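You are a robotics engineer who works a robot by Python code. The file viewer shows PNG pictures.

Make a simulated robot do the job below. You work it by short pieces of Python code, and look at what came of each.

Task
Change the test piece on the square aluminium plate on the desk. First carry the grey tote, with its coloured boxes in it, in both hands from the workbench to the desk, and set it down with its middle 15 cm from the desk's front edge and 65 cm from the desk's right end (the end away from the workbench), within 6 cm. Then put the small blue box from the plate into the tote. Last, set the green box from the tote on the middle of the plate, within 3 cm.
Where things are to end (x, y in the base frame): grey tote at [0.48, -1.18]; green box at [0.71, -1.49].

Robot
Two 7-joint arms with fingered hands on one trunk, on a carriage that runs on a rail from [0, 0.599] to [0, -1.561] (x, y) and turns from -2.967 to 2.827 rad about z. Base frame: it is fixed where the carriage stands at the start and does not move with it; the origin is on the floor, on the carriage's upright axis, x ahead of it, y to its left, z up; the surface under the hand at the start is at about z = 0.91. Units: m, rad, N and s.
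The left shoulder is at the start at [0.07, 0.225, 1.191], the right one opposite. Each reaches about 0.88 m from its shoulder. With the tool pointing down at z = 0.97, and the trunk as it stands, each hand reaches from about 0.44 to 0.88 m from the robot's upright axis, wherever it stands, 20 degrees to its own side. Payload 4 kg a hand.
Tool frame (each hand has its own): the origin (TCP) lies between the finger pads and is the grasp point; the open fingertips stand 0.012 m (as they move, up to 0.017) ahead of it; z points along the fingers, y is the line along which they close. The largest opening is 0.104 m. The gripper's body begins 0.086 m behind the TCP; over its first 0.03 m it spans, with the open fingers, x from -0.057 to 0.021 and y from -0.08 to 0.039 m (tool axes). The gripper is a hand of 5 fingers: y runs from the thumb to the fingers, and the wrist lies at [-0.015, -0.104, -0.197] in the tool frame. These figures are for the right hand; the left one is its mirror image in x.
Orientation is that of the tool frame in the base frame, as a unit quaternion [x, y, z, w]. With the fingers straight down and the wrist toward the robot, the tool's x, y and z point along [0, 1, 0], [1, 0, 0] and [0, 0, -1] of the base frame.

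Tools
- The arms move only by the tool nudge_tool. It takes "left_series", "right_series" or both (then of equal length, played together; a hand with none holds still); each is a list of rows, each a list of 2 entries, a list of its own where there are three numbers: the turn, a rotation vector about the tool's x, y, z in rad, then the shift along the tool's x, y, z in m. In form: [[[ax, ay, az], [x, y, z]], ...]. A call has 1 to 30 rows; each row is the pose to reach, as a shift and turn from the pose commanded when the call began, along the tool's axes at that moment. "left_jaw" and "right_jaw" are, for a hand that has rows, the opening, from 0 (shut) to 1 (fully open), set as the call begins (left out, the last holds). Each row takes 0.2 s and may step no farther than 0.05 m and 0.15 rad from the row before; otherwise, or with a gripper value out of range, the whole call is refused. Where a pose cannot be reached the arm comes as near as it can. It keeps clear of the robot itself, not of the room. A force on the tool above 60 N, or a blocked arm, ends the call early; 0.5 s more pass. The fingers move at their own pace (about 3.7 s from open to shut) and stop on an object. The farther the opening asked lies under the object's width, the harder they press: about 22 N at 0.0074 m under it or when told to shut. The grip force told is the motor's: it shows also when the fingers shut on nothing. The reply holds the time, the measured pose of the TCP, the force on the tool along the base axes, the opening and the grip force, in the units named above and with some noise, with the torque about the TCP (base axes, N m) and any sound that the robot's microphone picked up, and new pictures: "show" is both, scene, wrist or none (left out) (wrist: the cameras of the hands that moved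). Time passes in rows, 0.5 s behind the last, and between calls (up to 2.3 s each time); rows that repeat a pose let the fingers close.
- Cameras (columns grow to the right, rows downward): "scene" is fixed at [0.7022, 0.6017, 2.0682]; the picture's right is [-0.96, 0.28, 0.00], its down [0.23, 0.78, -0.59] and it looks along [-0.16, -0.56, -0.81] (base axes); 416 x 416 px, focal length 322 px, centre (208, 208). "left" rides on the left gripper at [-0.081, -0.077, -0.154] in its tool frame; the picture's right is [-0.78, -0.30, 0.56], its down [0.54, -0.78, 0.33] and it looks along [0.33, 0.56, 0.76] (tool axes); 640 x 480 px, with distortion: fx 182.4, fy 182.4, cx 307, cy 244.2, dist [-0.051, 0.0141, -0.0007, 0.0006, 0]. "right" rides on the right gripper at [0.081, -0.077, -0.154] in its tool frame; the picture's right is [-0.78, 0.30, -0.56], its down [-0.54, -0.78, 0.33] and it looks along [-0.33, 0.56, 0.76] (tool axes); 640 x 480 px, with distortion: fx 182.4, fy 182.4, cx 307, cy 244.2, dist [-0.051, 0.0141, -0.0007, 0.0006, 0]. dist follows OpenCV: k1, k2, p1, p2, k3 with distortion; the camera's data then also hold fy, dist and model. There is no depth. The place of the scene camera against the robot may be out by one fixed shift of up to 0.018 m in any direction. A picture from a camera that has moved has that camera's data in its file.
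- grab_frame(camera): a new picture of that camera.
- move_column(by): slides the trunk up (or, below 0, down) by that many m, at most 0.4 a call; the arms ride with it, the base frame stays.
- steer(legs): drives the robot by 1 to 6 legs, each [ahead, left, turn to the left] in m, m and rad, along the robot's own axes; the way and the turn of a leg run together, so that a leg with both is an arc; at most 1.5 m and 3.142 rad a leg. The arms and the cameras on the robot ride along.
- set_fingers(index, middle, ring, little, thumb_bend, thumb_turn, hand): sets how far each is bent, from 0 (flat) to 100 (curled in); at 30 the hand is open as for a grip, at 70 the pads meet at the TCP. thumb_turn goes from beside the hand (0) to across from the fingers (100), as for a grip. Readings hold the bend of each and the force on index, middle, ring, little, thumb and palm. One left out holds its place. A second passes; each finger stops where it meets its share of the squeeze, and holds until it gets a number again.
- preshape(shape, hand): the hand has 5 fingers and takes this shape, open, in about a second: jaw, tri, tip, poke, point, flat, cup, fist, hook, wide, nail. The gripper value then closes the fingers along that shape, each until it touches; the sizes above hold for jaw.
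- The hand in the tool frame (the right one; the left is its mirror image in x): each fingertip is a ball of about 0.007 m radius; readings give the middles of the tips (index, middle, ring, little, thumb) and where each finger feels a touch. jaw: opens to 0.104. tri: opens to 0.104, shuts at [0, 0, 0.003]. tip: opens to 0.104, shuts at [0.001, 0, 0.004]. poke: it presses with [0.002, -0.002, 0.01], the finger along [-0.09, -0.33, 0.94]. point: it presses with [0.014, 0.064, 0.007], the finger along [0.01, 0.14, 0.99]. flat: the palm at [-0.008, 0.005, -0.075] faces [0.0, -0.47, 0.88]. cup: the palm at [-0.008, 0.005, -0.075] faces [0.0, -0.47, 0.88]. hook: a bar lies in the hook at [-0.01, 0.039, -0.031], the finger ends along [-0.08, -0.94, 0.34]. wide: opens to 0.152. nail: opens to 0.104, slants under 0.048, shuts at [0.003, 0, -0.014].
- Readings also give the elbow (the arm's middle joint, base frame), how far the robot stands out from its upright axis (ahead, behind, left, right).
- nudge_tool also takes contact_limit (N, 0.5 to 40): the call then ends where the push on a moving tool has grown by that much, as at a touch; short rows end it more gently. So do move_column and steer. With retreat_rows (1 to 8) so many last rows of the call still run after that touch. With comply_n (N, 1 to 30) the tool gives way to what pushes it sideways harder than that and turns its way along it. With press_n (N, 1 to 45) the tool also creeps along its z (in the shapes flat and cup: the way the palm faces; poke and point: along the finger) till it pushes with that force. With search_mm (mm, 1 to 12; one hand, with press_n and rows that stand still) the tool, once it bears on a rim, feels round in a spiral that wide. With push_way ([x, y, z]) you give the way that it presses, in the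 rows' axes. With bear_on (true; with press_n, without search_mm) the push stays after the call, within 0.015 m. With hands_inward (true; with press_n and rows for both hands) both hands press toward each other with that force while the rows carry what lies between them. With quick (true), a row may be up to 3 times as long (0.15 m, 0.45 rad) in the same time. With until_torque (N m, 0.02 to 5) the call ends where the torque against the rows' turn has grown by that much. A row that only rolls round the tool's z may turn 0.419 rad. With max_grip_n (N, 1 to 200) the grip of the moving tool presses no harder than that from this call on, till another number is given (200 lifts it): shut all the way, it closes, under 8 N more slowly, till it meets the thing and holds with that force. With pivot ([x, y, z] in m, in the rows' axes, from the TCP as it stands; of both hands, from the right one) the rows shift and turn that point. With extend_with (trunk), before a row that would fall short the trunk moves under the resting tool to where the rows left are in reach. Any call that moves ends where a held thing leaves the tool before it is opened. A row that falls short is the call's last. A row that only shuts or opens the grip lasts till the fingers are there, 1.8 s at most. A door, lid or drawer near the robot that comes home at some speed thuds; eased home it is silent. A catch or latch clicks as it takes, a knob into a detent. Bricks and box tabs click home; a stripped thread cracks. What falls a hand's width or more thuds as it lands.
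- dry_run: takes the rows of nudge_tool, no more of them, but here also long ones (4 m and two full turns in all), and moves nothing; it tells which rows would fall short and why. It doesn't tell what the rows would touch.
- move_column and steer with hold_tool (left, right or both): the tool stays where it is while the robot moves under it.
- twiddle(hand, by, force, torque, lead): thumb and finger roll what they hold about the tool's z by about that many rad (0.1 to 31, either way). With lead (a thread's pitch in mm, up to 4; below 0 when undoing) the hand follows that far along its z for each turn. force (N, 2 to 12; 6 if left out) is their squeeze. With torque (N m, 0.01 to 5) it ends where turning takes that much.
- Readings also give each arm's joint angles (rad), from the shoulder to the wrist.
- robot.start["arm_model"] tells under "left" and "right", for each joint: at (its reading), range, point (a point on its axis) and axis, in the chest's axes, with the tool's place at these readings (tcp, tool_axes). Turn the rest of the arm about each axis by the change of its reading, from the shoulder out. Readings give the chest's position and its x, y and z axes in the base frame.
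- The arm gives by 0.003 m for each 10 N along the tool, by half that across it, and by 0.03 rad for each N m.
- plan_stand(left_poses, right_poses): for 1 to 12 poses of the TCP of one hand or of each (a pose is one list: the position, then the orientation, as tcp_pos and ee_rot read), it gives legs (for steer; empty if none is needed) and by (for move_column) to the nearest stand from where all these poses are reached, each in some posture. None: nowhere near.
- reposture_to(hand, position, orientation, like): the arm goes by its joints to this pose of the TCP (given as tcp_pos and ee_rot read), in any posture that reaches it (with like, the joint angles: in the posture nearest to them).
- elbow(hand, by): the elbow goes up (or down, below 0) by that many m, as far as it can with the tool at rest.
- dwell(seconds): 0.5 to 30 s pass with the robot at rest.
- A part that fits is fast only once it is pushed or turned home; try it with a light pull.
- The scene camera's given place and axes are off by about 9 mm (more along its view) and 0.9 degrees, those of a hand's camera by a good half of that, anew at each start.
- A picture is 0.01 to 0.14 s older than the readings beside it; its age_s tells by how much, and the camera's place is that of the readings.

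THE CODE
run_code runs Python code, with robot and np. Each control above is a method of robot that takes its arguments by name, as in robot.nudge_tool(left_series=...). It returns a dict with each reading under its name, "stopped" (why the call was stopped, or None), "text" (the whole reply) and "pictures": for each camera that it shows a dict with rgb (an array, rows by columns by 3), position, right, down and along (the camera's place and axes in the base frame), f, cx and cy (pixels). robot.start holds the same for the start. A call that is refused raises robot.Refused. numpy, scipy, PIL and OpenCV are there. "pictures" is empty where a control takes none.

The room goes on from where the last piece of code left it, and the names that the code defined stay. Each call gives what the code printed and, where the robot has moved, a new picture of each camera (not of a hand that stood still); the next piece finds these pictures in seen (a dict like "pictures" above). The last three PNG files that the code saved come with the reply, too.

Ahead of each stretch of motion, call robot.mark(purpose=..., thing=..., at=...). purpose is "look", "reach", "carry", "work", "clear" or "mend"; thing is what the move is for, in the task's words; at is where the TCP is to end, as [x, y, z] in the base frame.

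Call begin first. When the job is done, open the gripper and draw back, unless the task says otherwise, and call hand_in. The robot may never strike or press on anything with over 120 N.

Request:
begin()

```text
The code runs in /workdir/runs/start0.
t: 0.0
left_tcp_pos: [0.3485, 0.3849, 1.2297]
left_ee_rot: [0.707, 0.707, 0.001, 0.0]
left_wrist_force: [-0.1, -0.3, 0.2]
left_moment: [0.01, 0.0, 0.0]
left_gripper_width: 0.1034
left_finger_force: 0.0
left_shape: jaw
left_bend: [30.0, 30.0, 30.0, 30.0, 30.0, 97.0]
left_finger forces: [0.1, 0.0, 0.1, 0.0, 0.0, 0.0]
left_fingertips: [[-0.0068, 0.0585, 0.003], [0.0118, 0.0591, 0.0042], [0.0281, 0.0598, 0.0006], [0.0429, 0.0566, -0.019], [0.0007, -0.0589, 0.0021]]
left_joint angles: [-0.119, 1.562, 1.054, 2.182, 1.735, -1.812, 0.623]
left_elbow: [0.0829, 0.5644, 1.2031]
right_tcp_pos: [0.624, 0.0276, 1.2019]
right_ee_rot: [0.708, 0.707, 0.0, 0.0]
right_wrist_force: [-0.2, -0.3, -0.3]
right_moment: [-0.03, 0.03, -0.02]
right_gripper_width: 0.1037
right_finger_force: 0.0
right_shape: jaw
right_bend: [30.0, 30.0, 30.0, 30.0, 30.0, 97.0]
right_finger forces: [0.1, 0.0, 0.0, 0.1, 0.1, 0.0]
right_fingertips: [[0.0062, 0.0577, 0.0037], [-0.0112, 0.0581, 0.004], [-0.0281, 0.0588, 0.0005], [-0.043, 0.0569, -0.0189], [-0.0003, -0.0586, 0.0017]]
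right_joint angles: [1.918, 0.18, -1.438, 1.306, -1.873, 1.566, -2.035]
right_elbow: [0.3865, -0.2657, 1.3083]
trunk travel left (down, up): [-0.686, 0.254]
robot x, y, heading: [0.0, -0.0003, -0.003]
stands out: [0.7, 0.228, 0.819, 1.781]
chest position: [0.0003, 0.0008, 1.1912]
chest axes: [[1.0, 0.0, 0.0], [0.0, 1.0, 0.0], [0.0, 0.0, 1.0]]
at 0 s; pictures: scene, right, left
```

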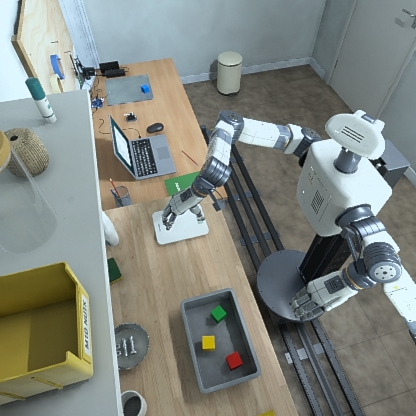

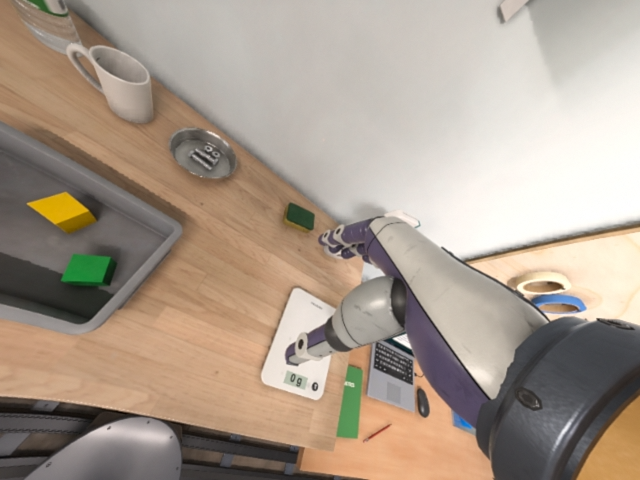

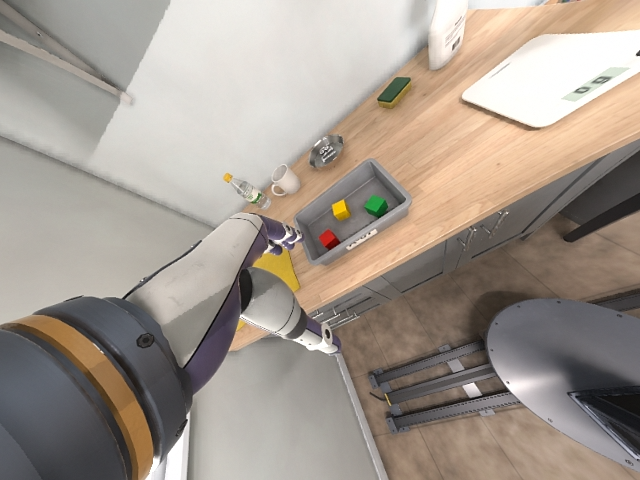

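```python
import cv2, json
from PIL import Image
s=robot.start
print(s.keys())
for k,v in s['pictures'].items():
    print(k,{a:(b if a!='rgb' else b.shape) for a,b in v.items()})
print(s['arm_model'])
def save(img,name,sc=1,crop=None):
    if crop: img=img[crop[1]:crop[3],crop[0]:crop[2]]
    im=Image.fromarray(np.ascontiguousarray(img).astype(np.uint8)); im=im.resize((int(im.width*sc),int(im.height*sc)),Image.BICUBIC); im.save(name)
save(s['pictures']['scene']['rgb'],'a.png',3)
print([m for m in dir(robot) if not m.startswith('_')])
```

```text
dict_keys(['stopped', 'text', 't', 'left_tcp_pos', 'left_ee_rot', 'left_wrist_force', 'left_moment', 'left_gripper_width', 'left_finger_force', 'left_shape', 'left_bend', 'left_finger forces', 'left_fingertips', 'left_joint angles', 'left_elbow', 'right_tcp_pos', 'right_ee_rot', 'right_wrist_force', 'right_moment', 'right_gripper_width', 'right_finger_force', 'right_shape', 'right_bend', 'right_finger forces', 'right_fingertips', 'right_joint angles', 'right_elbow', 'trunk travel left (down, up)', 'robot x, y, heading', 'stands out', 'chest position', 'chest axes', 'pictures', 'arm_model'])
scene {'position': array([0.7022, 0.6017, 2.0682]), 'right': array([-0.9603,  0.2791,  0.    ]), 'down': array([ 0.2263,  0.7788, -0.5851]), 'along': array([-0.1633, -0.5618, -0.811 ]), 'f': 321.5, 'cx': 208.0, 'cy': 208.0, 'age_s': 0.041, 'rgb': (416, 416, 3)}
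right {'position': array([0.5473, 0.108 , 1.3559]), 'right': array([ 0.2968, -0.777 ,  0.5551]), 'down': array([-0.7755, -0.5354, -0.3348]), 'along': array([ 0.5573, -0.3311, -0.7614]), 'f': 182.4, 'cx': 307.0, 'cy': 244.2, 'fy': 182.4, 'dist': array([-0.051 ,  0.0141, -0.0007,  0.0006,  0.    ]), 'model': 'radial', 'age_s': 0.027, 'rgb': (480, 640, 3)}
left {'position': array([0.2714, 0.304 , 1.3821]), 'right': array([-0.2952, -0.7753, -0.5584]), 'down': array([-0.7771,  0.5349, -0.3319]), 'along': array([ 0.556 ,  0.336 , -0.7603]), 'f': 182.4, 'cx': 307.0, 'cy': 244.2, 'fy': 182.4, 'dist': array([-0.051 ,  0.0141, -0.0007,  0.0006,  0.    ]), 'model': 'radial', 'age_s': 0.044, 'rgb': (480, 640, 3)}
{'left': {'at': [-0.11833, 1.56294, 1.05488, 2.18149, 1.73556, -1.81148, 0.62343], 'range': [[-1.15192, 2.96706], [-0.40143, 2.56563], [-2.56563, 2.56563], [0.03491, 2.51327], [-2.86234, 2.86234], [-2.00713, 2.00713], [-3.00197, 3.00197]], 'point': [[0.07, 0.155, 0.0], [0.07, 0.225, 0.0], [0.0699, 0.327, -0.0008], [0.0815, 0.5651, 0.0135], [0.1381, 0.5234, 0.0906], [0.2438, 0.3999, 0.2352], [0.2769, 0.3999, 0.1913]], 'axis': [[0.0, -1.0, 0.0], [0.993, 0.0, -0.118], [0.0009, -1.0, 0.0078], [0.8056, -0.0039, -0.5925], [-0.4859, 0.5678, -0.6645], [-0.4666, -0.8114, -0.3521], [-0.6019, -0.0004, 0.7986]], 'slides': [False, False, False, False, False, False, False], 'tcp': [0.3483, 0.385, 0.0379], 'tool_axes': [[0.0004, 1.0, 0.0008], [1.0, -0.0004, 0.0001], [0.0001, 0.0008, -1.0]]}, 'right': {'at': [1.91829, 0.17977, -1.43867, 1.30516, -1.87344, 1.56539, -2.03505], 'range': [[-1.15192, 2.96706], [-0.40143, 2.56563], [-2.56563, 2.56563], [0.03491, 2.51327], [-2.86234, 2.86234], [-2.00713, 2.00713], [-3.00197, 3.00197]], 'point': [[0.07, -0.155, 0.0], [0.07, -0.225, 0.0], [0.1643,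 -0.2432, 0.0342], [0.3869, -0.2663, 0.1176], [0.4411, -0.1833, 0.1503], [0.5195, 0.0113, 0.2081], [0.5526, 0.0113, 0.1642]], 'axis': [[0.0, -1.0, 0.0], [0.3406, 0.0, -0.9402], [0.9251, -0.1788, 0.3351], [-0.3597, -0.1295, 0.924], [0.3605, 0.8941, 0.2657], [-0.7143, 0.4478, -0.5379], [0.6019, 0.0008, -0.7986]], 'slides': [False, False, False, False, False, False, False], 'tcp': [0.6239, 0.0264, 0.0109], 'tool_axes': [[-0.0004, 1.0, 0.0006], [1.0, 0.0004, 0.0001], [0.0001, 0.0006, -1.0]]}}
['Refused', 'start']
at 0 s; pictures: a.png
```

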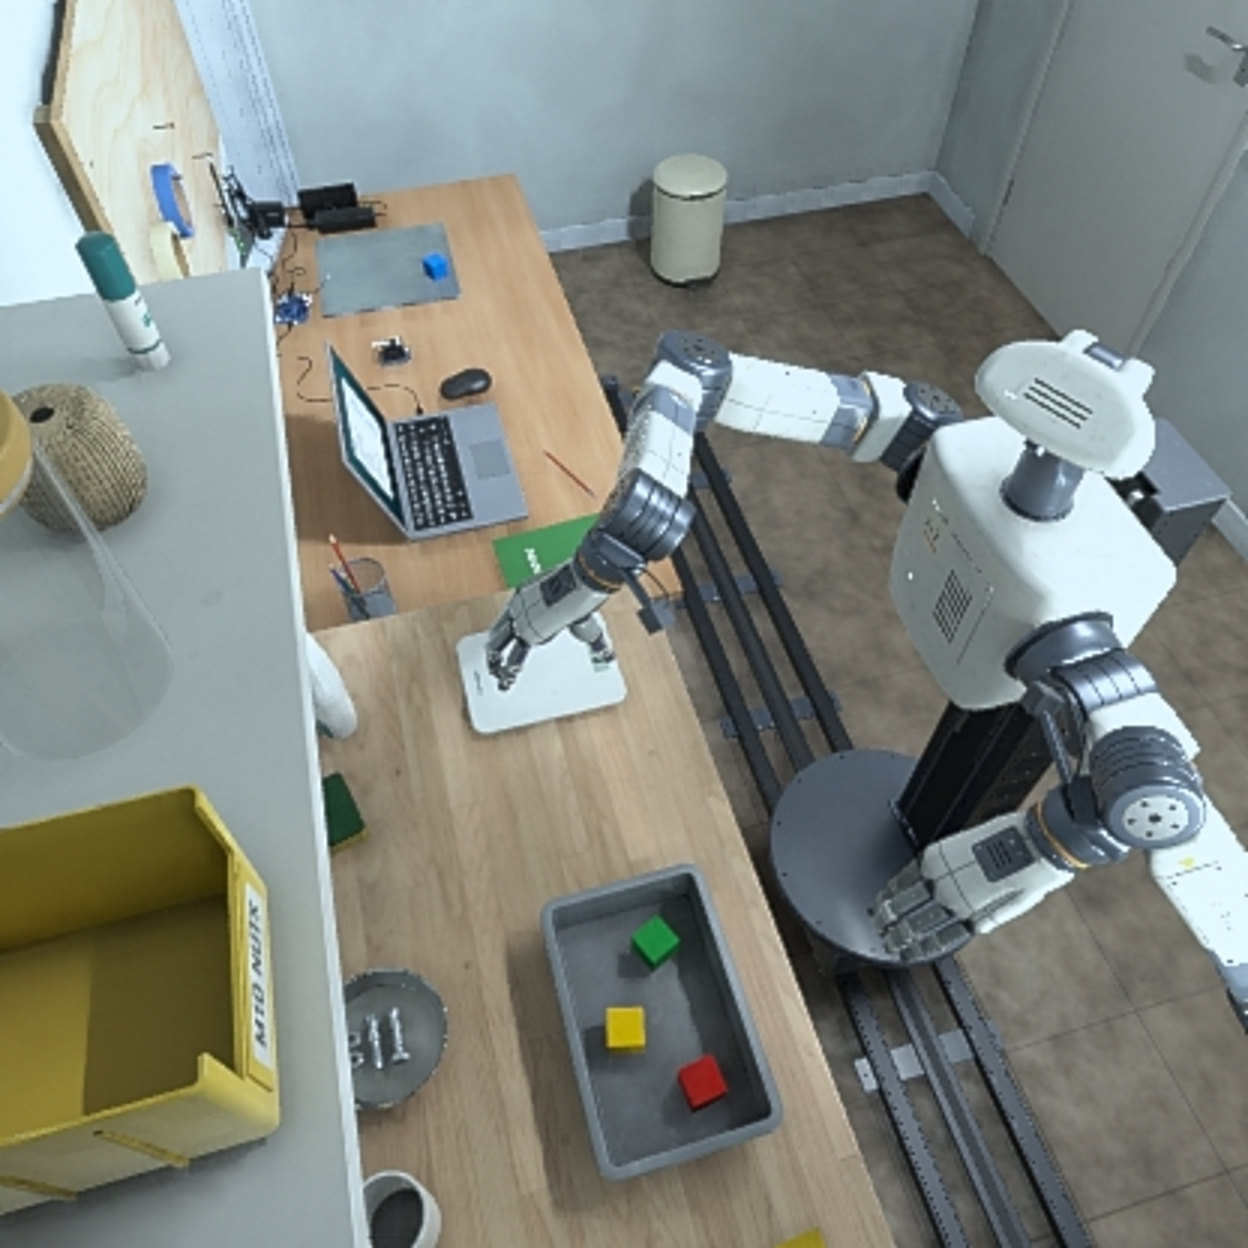

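```python
P=s['pictures']
save(P['left']['rgb'],'a.png',7,(280,140,430,280))
save(P['right']['rgb'],'b.png',4,(0,100,240,360))
save(P['scene']['rgb'],'c.png',8,(165,275,290,405))
```

```text
at 0 s; pictures: a.png, b.png, c.png
```

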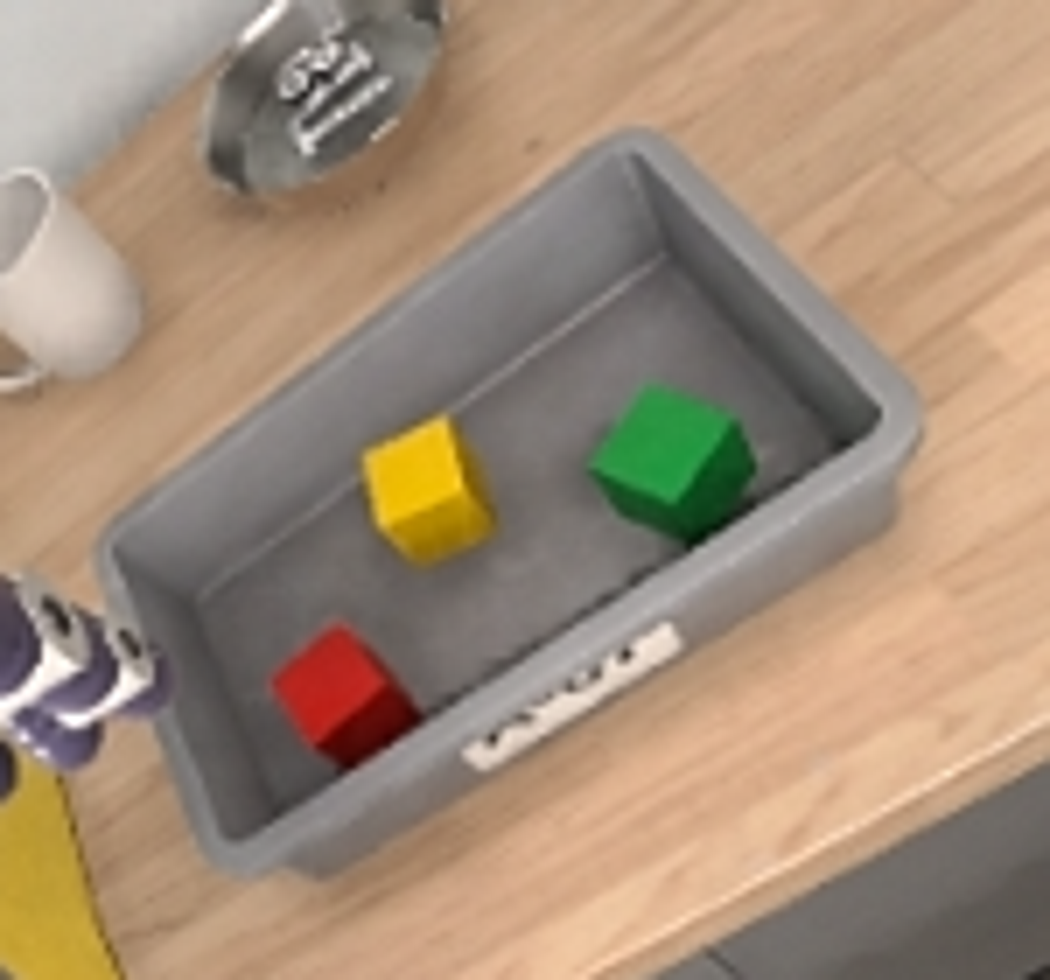

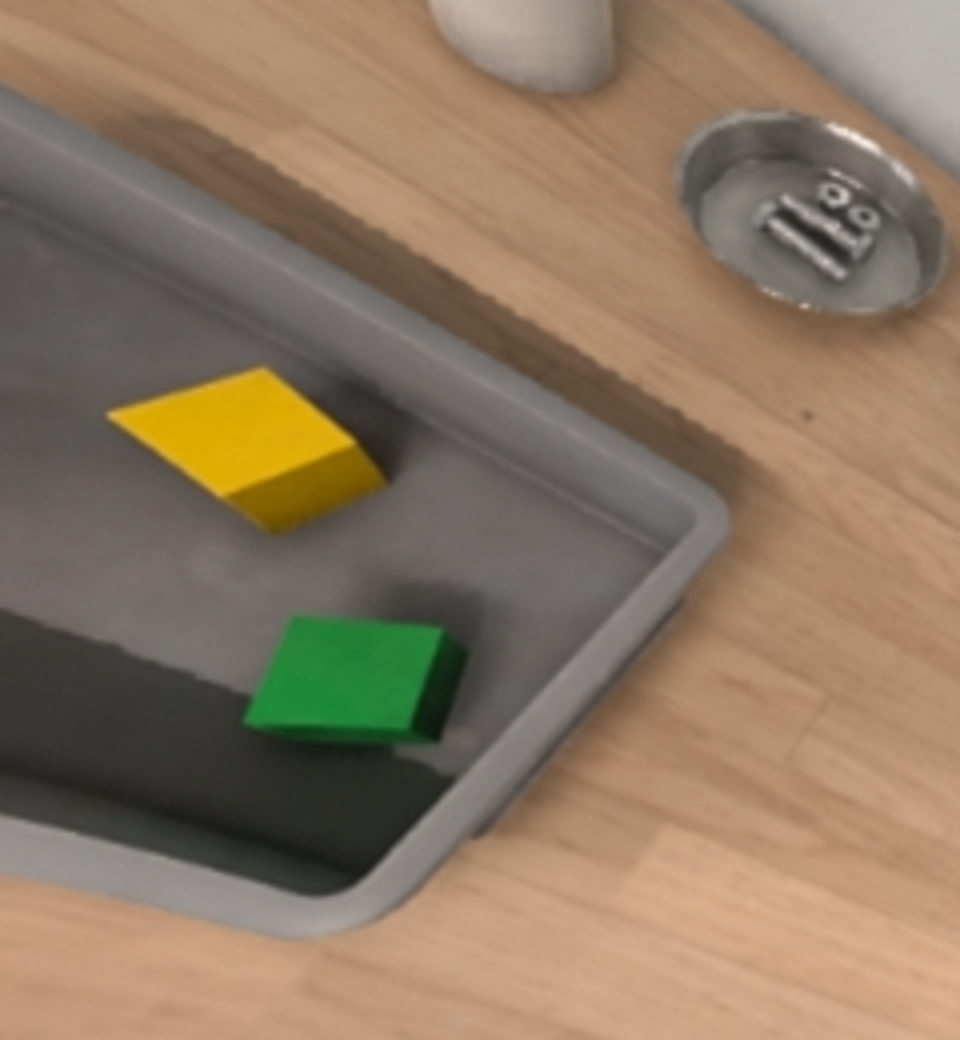

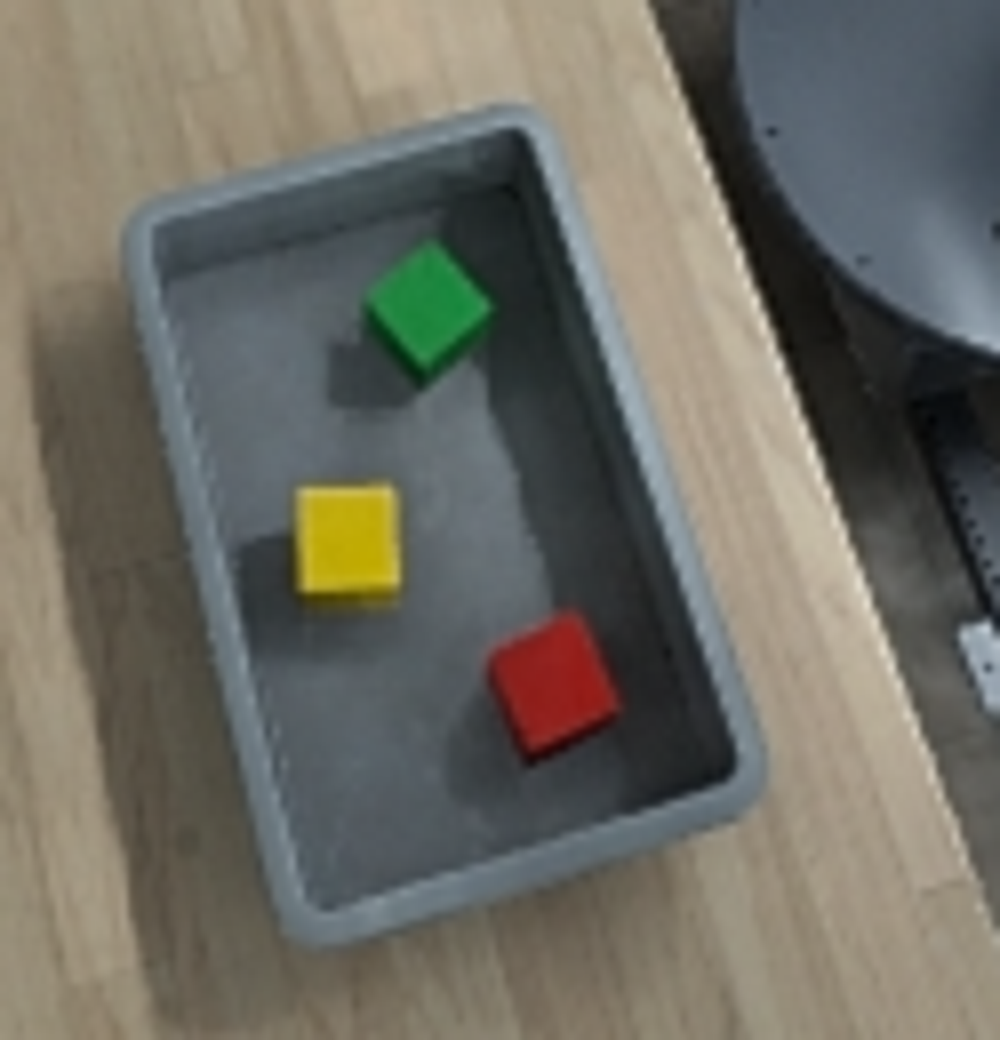

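```python
from scipy.spatial.transform import Rotation as Rot
np.set_printoptions(precision=4,suppress=True,linewidth=160)
def ray(c,uv):
    u,v=uv
    if 'dist' in c:
        K=np.array([[c['f'],0,c['cx']],[0,c['fy'],c['cy']],[0,0,1]])
        p=cv2.undistortPointsIter(np.array([[[u,v]]],float),K,np.array(c['dist'],float),None,None,(3,100,1e-9))[0,0]
    else: p=np.array([(u+0.5-c['cx'])/c['f'],(v+0.5-c['cy'])/c['f']])
    d=p[0]*np.array(c['right'])+p[1]*np.array(c['down'])+np.array(c['along'])
    return np.array(c['position']),d/np.linalg.norm(d)
def proj(c,X):
    X=np.atleast_2d(X)-c['position']; M=np.array([c['right'],c['down'],c['along']]); Y=X@M.T
    if 'dist' in c:
        K=np.array([[c['f'],0,c['cx']],[0,c['fy'],c['cy']],[0,0,1]])
        return cv2.projectPoints(Y.reshape(-1,1,3).astype(float),np.zeros(3),np.zeros(3),K,np.array(c['dist'],float))[0][:,0]
    return Y[:,:2]/Y[:,2:]*c['f']+[c['cx']-.5,c['cy']-.5]
def onz(c,uv,z):
    o,d=ray(c,uv); return o+d*(z-o[2])/d[2]
def tri(*obs):
    A=np.zeros((3,3));b=np.zeros(3);R=[]
    for c,uv in obs:
        o,d=ray(c,uv);M=np.eye(3)-np.outer(d,d);A+=M;b+=M@o;R.append((M,o))
    X=np.linalg.solve(A,b); return X,np.array([np.linalg.norm(M@(X-o)) for M,o in R])
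def cr(o,sc): return lambda u,v:(o[0]+u/sc-.5,o[1]+v/sc-.5)
l=cr((280,140),7); r=cr((0,100),4); c=cr((165,275),8)
L,R_,S=P['left'],P['right'],P['scene']
print('inner rim far right',tri((L,l(630,150)),(R_,r(697,512)),(S,c(152,228))), tri((L,l(630,150)),(R_,r(697,512))))
print('inner rim near right',tri((L,l(882,412)),(R_,r(335,897)),(S,c(520,128))),tri((L,l(882,412)),(R_,r(335,897))))
print('inner rim far left',tri((L,l(112,548)),(S,c(312,910))))
print('inner rim near left',tri((L,l(232,840)),(S,c(735,775))))
print('floor far right',tri((L,l(666,255)),(S,c(165,280))))
print('green',tri((L,l(652,382)),(R_,r(443,627)),(S,c(365,303))),tri((L,l(652,382)),(R_,r(443,627))))
print('green',tri((L,l(588,465)),(R_,r(294,617)),(S,c(428,372))),tri((L,l(588,465)),(R_,r(294,617))))
print('green',tri((L,l(672,505)),(R_,r(244,723)),(S,c(495,307))),tri((L,l(672,505)),(R_,r(244,723))))
print('green',tri((L,l(738,420)),(R_,r(411,730)),(S,c(432,240))),tri((L,l(738,420)),(R_,r(411,730))))
print('green bottom',tri((L,l(758,467)),(R_,r(438,741))))
print('yellow',tri((L,l(447,415)),(R_,r(355,443))),tri((L,l(361,455)),(R_,r(264,367))),tri((L,l(386,530)),(R_,r(106,415))),tri((L,l(468,487)),(R_,r(224,497))))
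print('yellow bot',tri((L,l(497,525)),(R_,r(274,537))))
print('knot',tri((L,l(533,146)),(R_,r(807,415))))
```

```text
inner rim far right (array([0.6788, 0.2111, 0.9791]), array([0.0024, 0.0046, 0.0041])) (array([0.6845, 0.2103, 0.9735]), array([0.002, 0.002]))
inner rim near right (array([0.509 , 0.211 , 0.9797]), array([0.0045, 0.0061, 0.0039])) (array([0.5084, 0.2089, 0.9842]), array([0.0047, 0.0047]))
inner rim far left (array([0.6779, 0.4828, 0.9832]), array([0.0027, 0.0027]))
inner rim near left (array([0.5118, 0.4819, 0.9803]), array([0.0003, 0.0003]))
floor far right (array([0.6738, 0.218 , 0.9229]), array([0.0003, 0.0003]))
green (array([0.5959, 0.2576, 0.9511]), array([0.0033, 0.0036, 0.004 ])) (array([0.5969, 0.2558, 0.9523]), array([0.0027, 0.0027]))
green (array([0.5785, 0.294 , 0.9524]), array([0.0042, 0.0045, 0.0038])) (array([0.5793, 0.292 , 0.9541]), array([0.0038, 0.0038]))
green (array([0.5421, 0.2769, 0.9527]), array([0.0041, 0.0044, 0.0026])) (array([0.543 , 0.2758, 0.9533]), array([0.004, 0.004]))
green (array([0.5592, 0.2402, 0.9497]), array([0.0043, 0.0047, 0.0028])) (array([0.5602, 0.2391, 0.9499]), array([0.0043, 0.0043]))
green bottom (array([0.561 , 0.2396, 0.9141]), array([0.0038, 0.0038]))
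yellow (array([0.6456, 0.3278, 0.9522]), array([0.0025, 0.0025])) (array([0.6562, 0.3678, 0.9521]), array([0.0027, 0.0027])) (array([0.6148, 0.3754, 0.9523]), array([0.001, 0.001])) (array([0.6062, 0.3361, 0.9533]), array([0.0025, 0.0025]))
yellow bot (array([0.6061, 0.3357, 0.9183]), array([0.0041, 0.0041]))
knot (array([0.8019, 0.2238, 0.8997]), array([0.0036, 0.0036]))
at 0 s; pictures: none, as the robot has not moved
```

```python
save(P['scene']['rgb'],'a.png',7,(80,45,240,215))
save(P['right']['rgb'],'b.png',5,(250,270,490,480))
save(P['left']['rgb'],'c.png',4,(360,0,640,200))
print('wall',onz(L,(360,415),0),onz(L,(385,475),0),onz(L,(340,355),0))
print('strip',onz(R_,r(685,600),.91),onz(R_,r(478,835),.91))
print('bench edge',onz(S,c(650,0),.91),onz(S,c(1000,800),.91),onz(L,l(580,978),.91),onz(L,l(1048,722),.91))
```

```text
wall [-0.0494  0.9923  0.    ] [-0.3086  0.9707  0.    ] [0.2972 0.9824 0.    ]
strip [0.6613 0.2007 0.91  ] [0.5327 0.2012 0.91  ]
bench edge [0.4162 0.147  0.91  ] [0.4002 0.5123 0.91  ] [0.4212 0.4002 0.91  ] [0.4209 0.2218 0.91  ]
at 0 s; pictures: a.png, b.png, c.png
```

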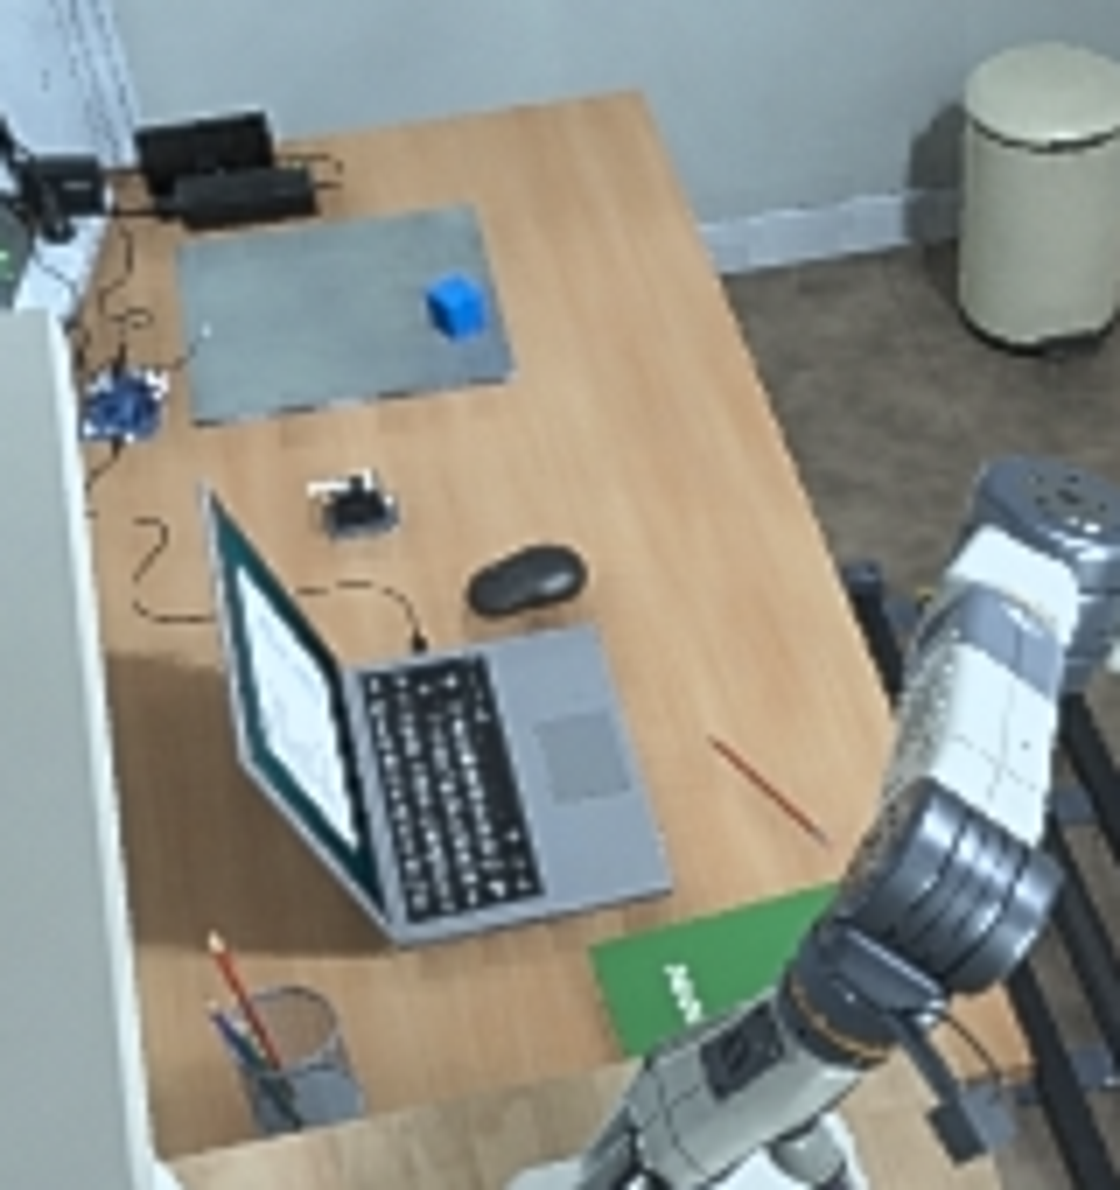

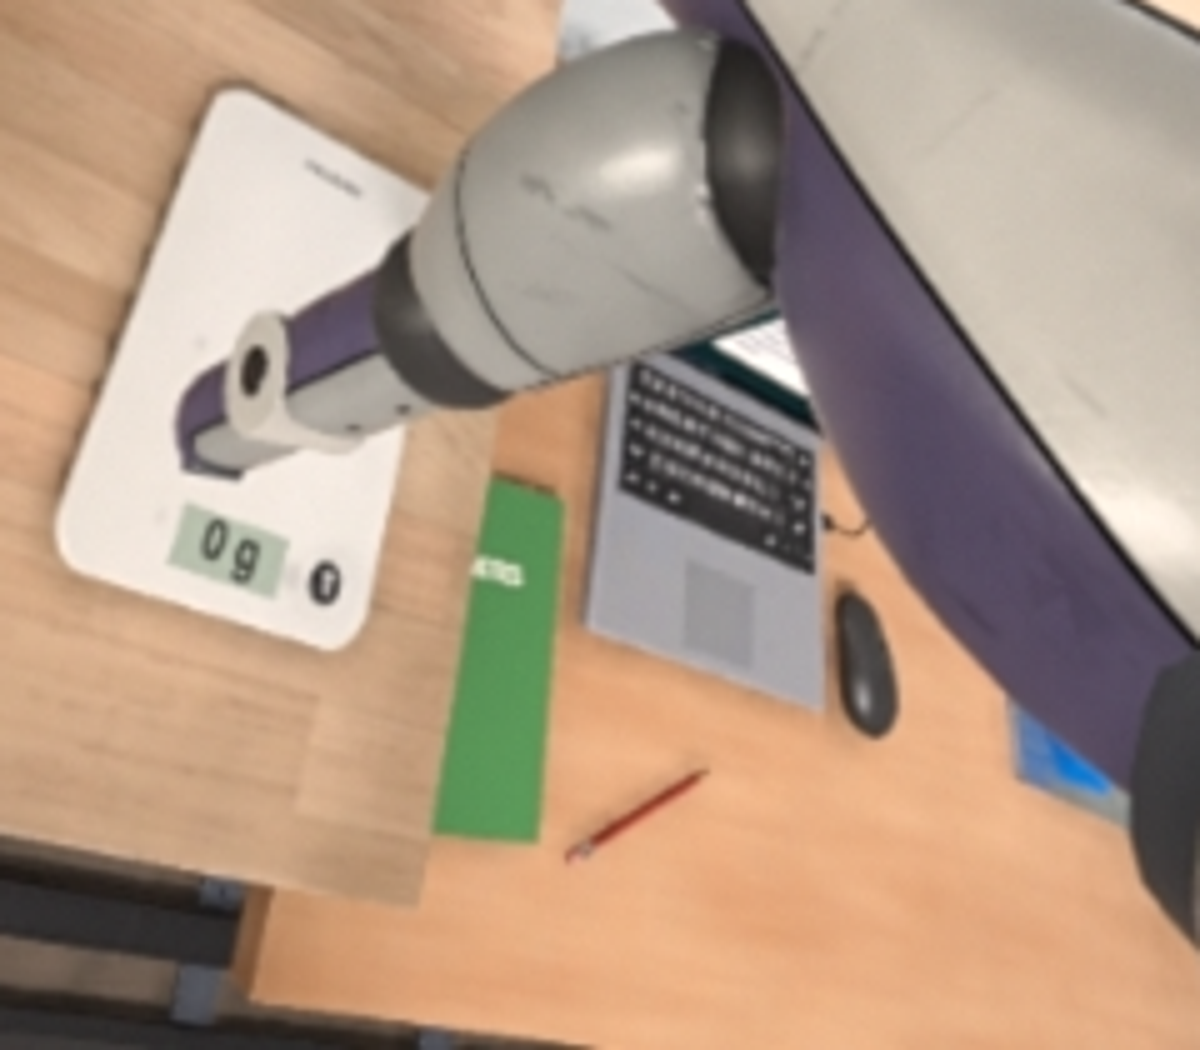

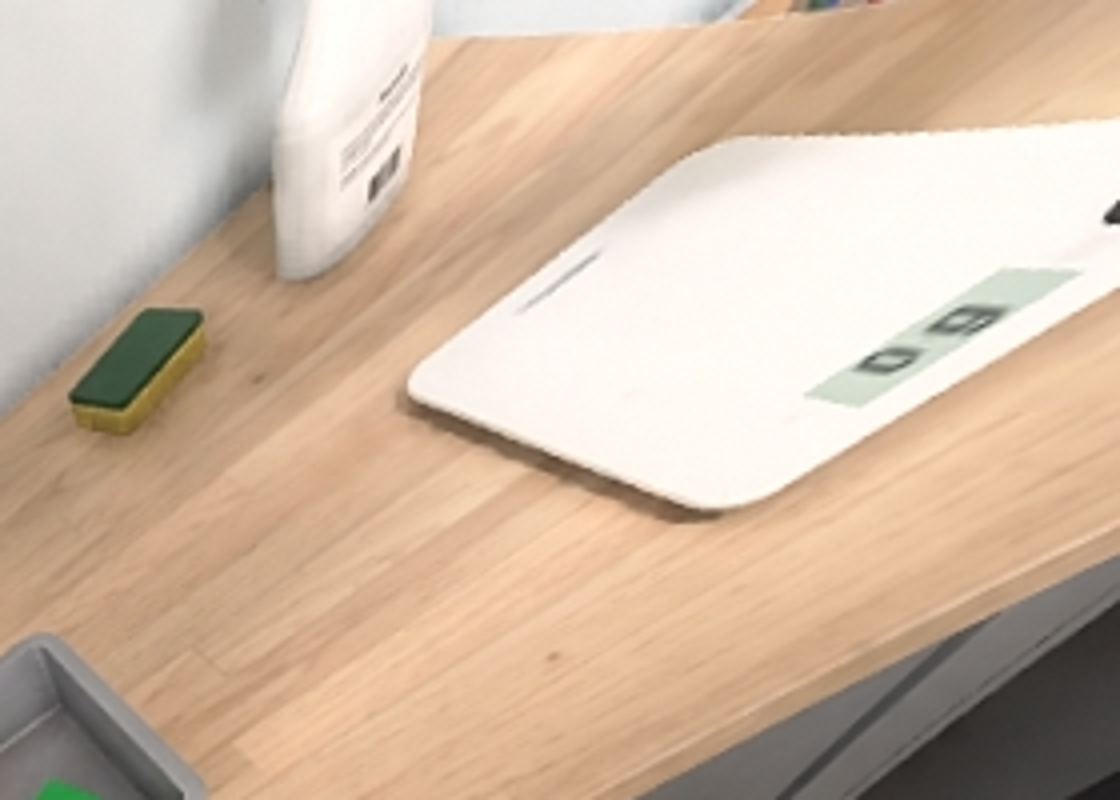

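```python
from scipy.optimize import least_squares
def avg(cam,n=6):
    fs=[robot.grab_frame(camera=cam)['pictures'][cam] for _ in range(n)]
    d=dict(fs[0]); d['rgb']=np.mean([f['rgb'].astype(float) for f in fs],0)
    for k in ['position','right','down','along']: d[k]=np.mean([f[k] for f in fs],0)
    return d
A0={k:avg(k) for k in ['scene','left','right']}
L,R_,S=A0['left'],A0['right'],A0['scene']
c2=cr((80,45),7); r2=cr((250,270),5); l2=cr((360,0),4); c3=cr((0,0),3)
obs={
'rimFR':[('left',L,l(630,150)),('right',R_,r(697,512)),('scene',S,c(152,228))],
'rimNR':[('left',L,l(882,412)),('right',R_,r(335,897)),('scene',S,c(520,128))],
'rimFL':[('left',L,l(112,548)),('scene',S,c(312,910))],
'rimNL':[('left',L,l(232,840)),('scene',S,c(735,775))],
'g1':[('left',L,l(652,382)),('right',R_,r(443,627)),('scene',S,c(365,303))],
'g2':[('left',L,l(588,465)),('right',R_,r(294,617)),('scene',S,c(428,372))],
'g3':[('left',L,l(672,505)),('right',R_,r(244,723)),('scene',S,c(495,307))],
'g4':[('left',L,l(738,420)),('right',R_,r(411,730)),('scene',S,c(432,240))],
'y1':[('left',L,l(447,415)),('right',R_,r(355,443)),('scene',S,c(297,487))],
'y2':[('left',L,l(361,455)),('right',R_,r(264,367)),('scene',S,c(299,594))],
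'y3':[('left',L,l(386,530)),('right',R_,r(106,415)),('scene',S,c(401,591))],
'y4':[('left',L,l(468,487)),('right',R_,r(224,497)),('scene',S,c(395,484))],
'knot':[('left',L,l(533,146)),('right',R_,r(807,415))],
'lcd1':[('left',L,l2(803,396)),('right',R_,r2(186,503))],
'lcd2':[('left',L,l2(860,407)),('right',R_,r2(167,562))],
'lcd3':[('left',L,l2(1082,270)),('right',R_,r2(275,600))],
'lcd4':[('left',L,l2(1000,268)),('right',R_,r2(290,541))],
'pen1':[('scene',S,c2(709,736)),('right',R_,r2(708,770))],
'pen2':[('scene',S,c2(829,845)),('right',R_,r2(566,860))],
'lap1':[('scene',S,c2(672,886)),('right',R_,r2(588,622))],
'lap2':[('scene',S,c2(595,623)),('right',R_,r2(824,709))],
'book':[('scene',S,c2(590,947)),('right',R_,r2(564,497))],
'deskNL':[('scene',S,c2(1034,1068)),('right',R_,r2(252,998))],
'plateNL':[('scene',S,c2(514,376)),('right',R_,r2(1018,776))],
}
def corr(cam,p):
    M=np.array([cam['right'],cam['down'],cam['along']]).T
    d=dict(cam); d['position']=cam['position']+M@p[:3]; M2=M@Rot.from_rotvec(p[3:]).as_matrix()
    d['right'],d['down'],d['along']=M2.T; return d
def ba(obs,extra=None):
    names=list(obs); X0=np.array([tri(*[(cm,uv) for _,cm,uv in obs[n]])[0] for n in names])
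    idx={'scene':0,'left':1,'right':2}
    sig=np.array([[.006,.006,.012]+[.011]*3,[.003,.003,.005]+[.006]*3,[.003,.003,.005]+[.006]*3])
    def f(p):
        cp=p[:18].reshape(3,6); X=p[18:].reshape(-1,3); res=list((cp/sig).ravel())
        for n,x in zip(names,X):
            for k,cm,uv in obs[n]:
                res+=list((proj(corr(cm,cp[idx[k]]),x)[0]-uv)/0.45)
        if extra: res+=extra(dict(zip(names,X)),{k:cp[i] for k,i in idx.items()})
        return np.array(res)
    so=least_squares(f,np.r_[np.zeros(18),X0.ravel()],loss='soft_l1',f_scale=2,x_scale=0.01)
    cp=so.x[:18].reshape(3,6); print('rms',np.sqrt(np.mean(so.fun**2)))
    return {k:cp[i] for k,i in idx.items()},dict(zip(names,so.x[18:].reshape(-1,3)))
def extra(X,cp):
    e=[(X['knot'][2]-.91)/.004,(X['deskNL'][0]-.33)/.004]
    zs=[X[k][2] for k in ['rimFR','rimNR','rimFL','rimNL']]; e+=list((zs-np.mean(zs))/.001)
    zs=[X[k][2] for k in ['g1','g2','g3','g4','y1','y2','y3','y4']]; e+=list((zs-np.mean(zs))/.001)
    zd=X['deskNL'][2]; e+=[(X['pen1'][2]-zd-.004)/.002,(X['pen2'][2]-zd-.004)/.002,(X['plateNL'][2]-zd-.005)/.003]
    Sc=corr(S,cp['scene']); q=onz(Sc,c2(641,90),zd); e+=[(q[0]-X['deskNL'][0])/.004,(q[1]+1.83)/.008]
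    return e
CP,X=ba(obs,extra)
print(CP)
for k,v in X.items(): print(k,v)
Sc=corr(S,CP['scene']); zd=X['deskNL'][2]
for n,uv,dz in [('plate',(514,376),.005),('plate',(474,203),.005),('plate',(176,241),.005),('plate',(194,422),.005),('blue',(457,290),.04),('mouse',(587,575),.01),('mouse',(468,598),.01),('mouse',(540,545),.02),('board',(397,520),0.005),('laptop top',(205,485),.22),('desk',(641,90),0)]:
    print(n,onz(Sc,c2(*uv),zd+dz))
save(R_['rgb'],'a.png',8,(70,205,200,345))
save(S['rgb'],'b.png',12,(190,355,270,405))
save(L['rgb'],'c.png',14,(285,205,345,275))
```

```text
rms 0.6079698743727957
{'scene': array([-0.0023, -0.0025, -0.0147,  0.0081, -0.0079, -0.0084]), 'left': array([ 0.0011, -0.0018, -0.0036,  0.0075,  0.0067,  0.0019]), 'right': array([-0.0032, -0.0012,  0.0071,  0.0038,  0.0025,  0.0012])}
rimFR [0.6827 0.2049 0.9824]
rimNR [0.5124 0.2043 0.9829]
rimFL [0.6825 0.4762 0.9824]
rimNL [0.5136 0.4747 0.9822]
g1 [0.5999 0.2507 0.9546]
g2 [0.5826 0.2864 0.9545]
g3 [0.5467 0.2697 0.9545]
g4 [0.5633 0.233  0.9539]
y1 [0.6475 0.3209 0.9552]
y2 [0.658  0.3603 0.9547]
y3 [0.6182 0.3693 0.9544]
y4 [0.6091 0.3297 0.955 ]
knot [0.7956 0.2173 0.9115]
lcd1 [ 0.5434 -0.1371  0.9291]
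lcd2 [ 0.5206 -0.1366  0.9297]
lcd3 [ 0.5201 -0.1941  0.9317]
lcd4 [ 0.5433 -0.1946  0.9313]
pen1 [ 0.4843 -0.7922  0.7462]
pen2 [ 0.4133 -0.6359  0.7455]
lap1 [ 0.5534 -0.6217  0.7538]
lap2 [ 0.5516 -0.9406  0.7604]
book [ 0.6287 -0.5672  0.7631]
deskNL [ 0.3257 -0.3835  0.742 ]
plateNL [ 0.5557 -1.3339  0.7466]
plate [ 0.5569 -1.3338  0.747 ]
plate [ 0.5458 -1.6456  0.747 ]
plate [ 0.8563 -1.6593  0.747 ]
plate [ 0.8658 -1.3445  0.747 ]
blue [ 0.5911 -1.4378  0.782 ]
mouse [ 0.5448 -1.0159  0.752 ]
mouse [ 0.6529 -1.0138  0.752 ]
mouse [ 0.5791 -1.0558  0.762 ]
board [ 0.6985 -1.1454  0.747 ]
laptop top [ 0.839  -0.9465  0.962 ]
desk [ 0.3278 -1.8287  0.742 ]
at 0 s; pictures: a.png, b.png, c.png
```

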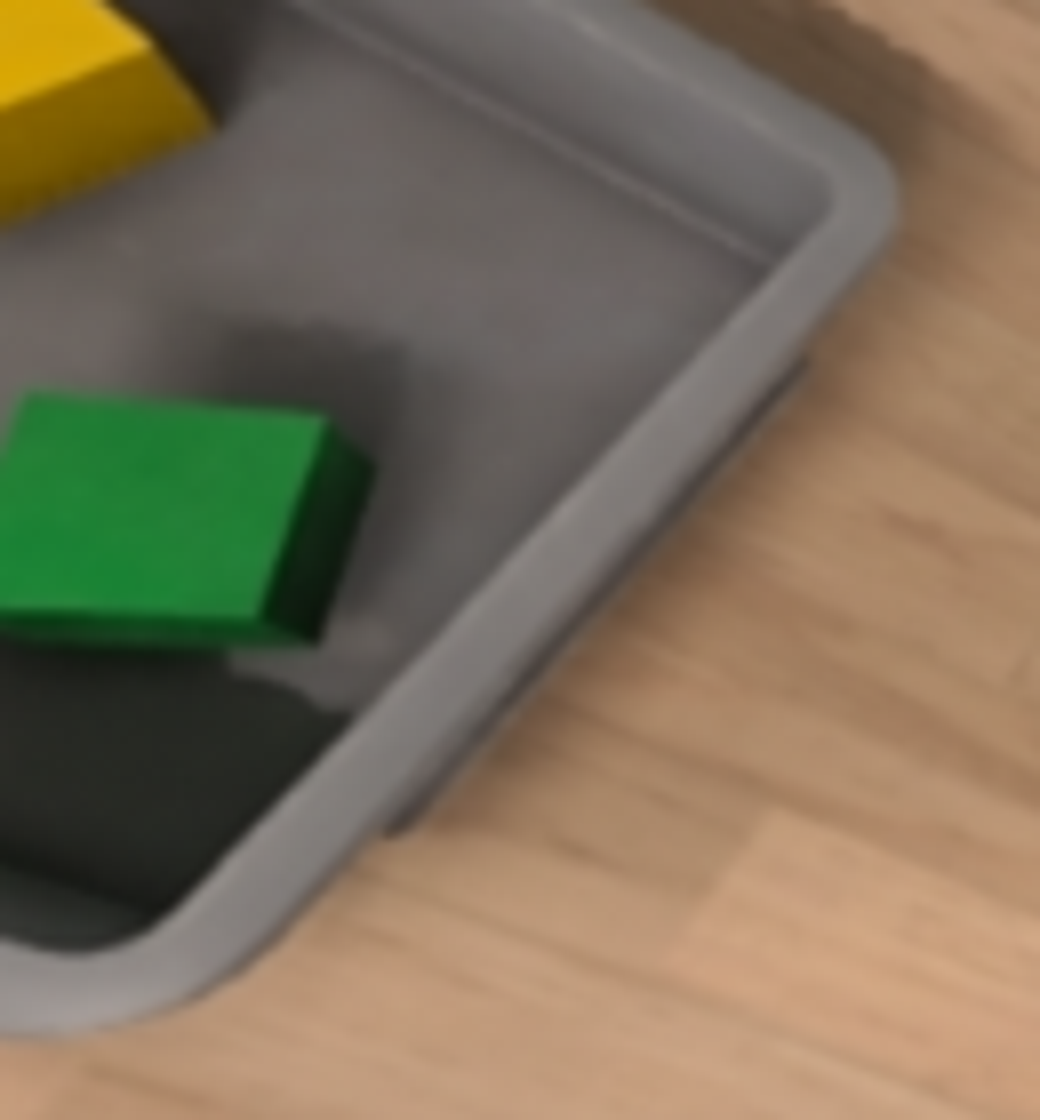

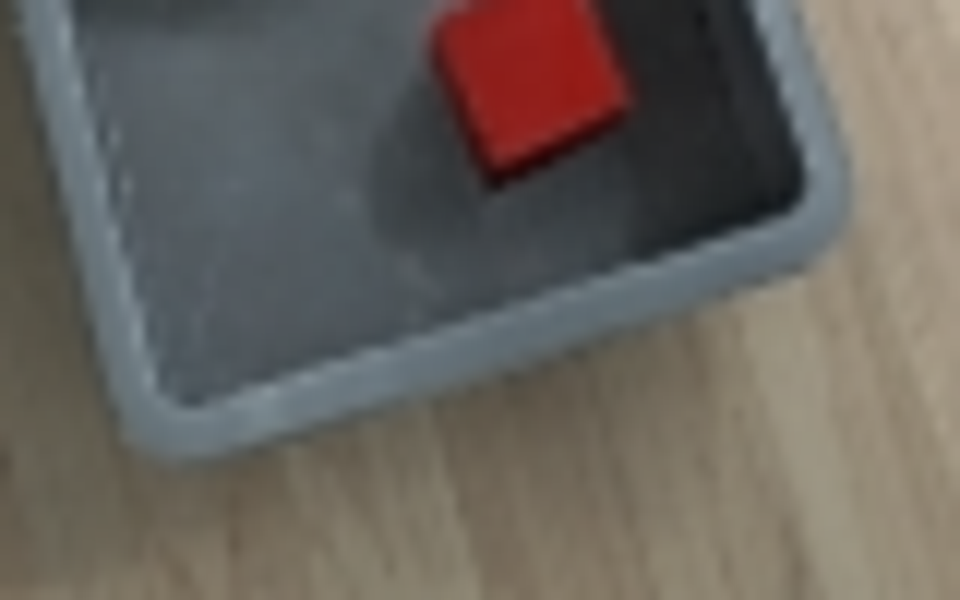

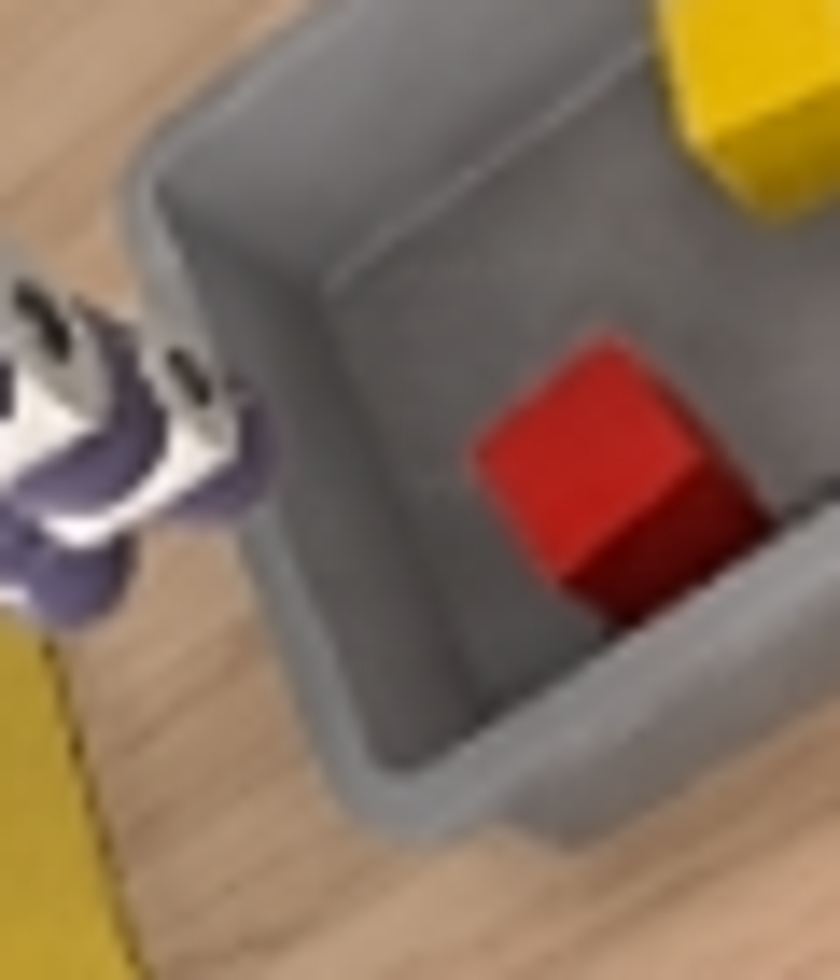

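```python
AM=s['arm_model']
def state(n=4):
    rs=[robot.grab_frame(camera='scene') for _ in range(n)]
    return rs
t=robot.grab_frame(camera='scene'); print(t.keys()); print(t['text'][:600])
def fk(h,q):
    m=AM[h]; T=np.eye(4); pts=[]
    for a,p,ax,qi in zip(m['at'],m['point'],m['axis'],q):
        pts.append((T@np.r_[p,1])[:3]); Rm=Rot.from_rotvec(np.array(ax)/np.linalg.norm(ax)*(qi-a)).as_matrix()
        Ti=np.eye(4);Ti[:3,:3]=Rm;Ti[:3,3]=np.array(p)-Rm@p;T=T@Ti
    return (T@np.r_[m['tcp'],1])[:3],T[:3,:3]@np.array(m['tool_axes']).T,np.array(pts)
def pose(rd,h): return np.array(rd[h+'_tcp_pos']),Rot.from_quat(rd[h+'_ee_rot'])
R0=Rot.from_matrix(np.array([[0,1,0],[1,0,0],[0,0,-1]]).T)
def down(yaw): return Rot.from_euler('z',yaw,degrees=True)*R0
def ease(n,a=0.3):
    t=(np.arange(2000)+.5)/2000; v=np.minimum(1,np.minimum(t,1-t)/a); v=np.sin(v*np.pi/2)**1.0
    cs=np.r_[0,np.cumsum(v)];cs/=cs[-1]; return np.interp(np.arange(1,n+1)/n,np.linspace(0,1,2001),cs)
def path(p0,Ra,p1,Rb,n,ctrl=(),rspan=(0,1)):
    from math import comb
    C=np.array([p0,*ctrl,p1],float);k=len(C)-1;u=np.linspace(0,1,400)
    B=sum(comb(k,i)*(u**i*(1-u)**(k-i))[:,None]*C[i] for i in range(k+1))
    d=np.r_[0,np.cumsum(np.linalg.norm(np.diff(B,axis=0),axis=1))]+u*1e-9; d/=d[-1]
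    rv=(Ra.inv()*Rb).as_rotvec(); out=[]
    for e in ease(n):
        w=np.clip((e-rspan[0])/(rspan[1]-rspan[0]),0,1)
        out.append((np.array([np.interp(e,d,B[:,j]) for j in range(3)]),Ra*Rot.from_rotvec(rv*w)))
    return out
def rows(p0,Ra,ps):
    rw=[[(Ra.inv()*Rb).as_rotvec().tolist(),Ra.inv().apply(p-p0).tolist()] for p,Rb in ps]
    al=[(p0,Ra)]+list(ps)
    ms=max(np.linalg.norm(a[0]-b[0]) for a,b in zip(al,al[1:])); mr=max((a[1].inv()*b[1]).magnitude() for a,b in zip(al,al[1:]))
    assert ms<.05 and mr<.15,(ms,mr)
    return rw
def goto(rd,h,p1,Rb,n,**k):
    p0,Ra=pose(rd,h); return rows(p0,Ra,path(p0,Ra,np.array(p1),Rb,n,**k))
def brief(rd,hs=('left','right')):
    print('t',rd['t'],'stopped',rd['stopped'],'base',rd['robot x, y, heading'],'chest',rd['chest position'])
    for h in hs:
        print(h,'p',rd[h+'_tcp_pos'],'ypr',(pose(rd,h)[1]*R0.inv()).as_euler('ZYX',degrees=True).round(1),'F',rd[h+'_wrist_force'],'M',rd[h+'_moment'],'w',rd[h+'_gripper_width'],'g',rd[h+'_finger_force'],rd[h+'_finger forces'],'\n   q',rd[h+'_joint angles'],'elb',rd[h+'_elbow'])
    for k in rd:
        if k not in s and k!='pictures': print(' ',k,rd[k])
rd=s
ls=goto(rd,'left',[0.592,0.1435,1.09],down(-90),16,ctrl=[[0.55,0.3,1.2]])
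rs=goto(rd,'right',[0.592,-0.1435,1.09],down(90),16,ctrl=[[0.61,-0.12,1.19]])
d=robot.dry_run(left_series=ls,right_series=rs); print(d['text'])
```

```text
dict_keys(['stopped', 'text', 'taken', 'pictures'])
taken
right hand would fall short: row 9, 10, 11, 12, 13, 14, 15, 16 (row 9: joint 7 at its end (1 is at the shoulder); short by 0.015 m and 0.105 rad; another posture of the arm reaches the last pose; with extend_with the robot looks for a place from which the rows are in reach)
left fingertips at the last pose, as now bent (base frame): [[0.585, 0.085, 1.087], [0.602, 0.084, 1.086], [0.619, 0.083, 1.09], [0.635, 0.086, 1.108], [0.592, 0.202, 1.087]]
right fingertips at the last pose, as now bent (base frame): [[0.586, -0.087, 1.087], [0.603, -0.086, 1.086], [0.62, -0.086, 1.09], [0.635, -0.088, 1.109], [0.592, -0.204, 1.088]]
at 0 s; pictures: scene
```

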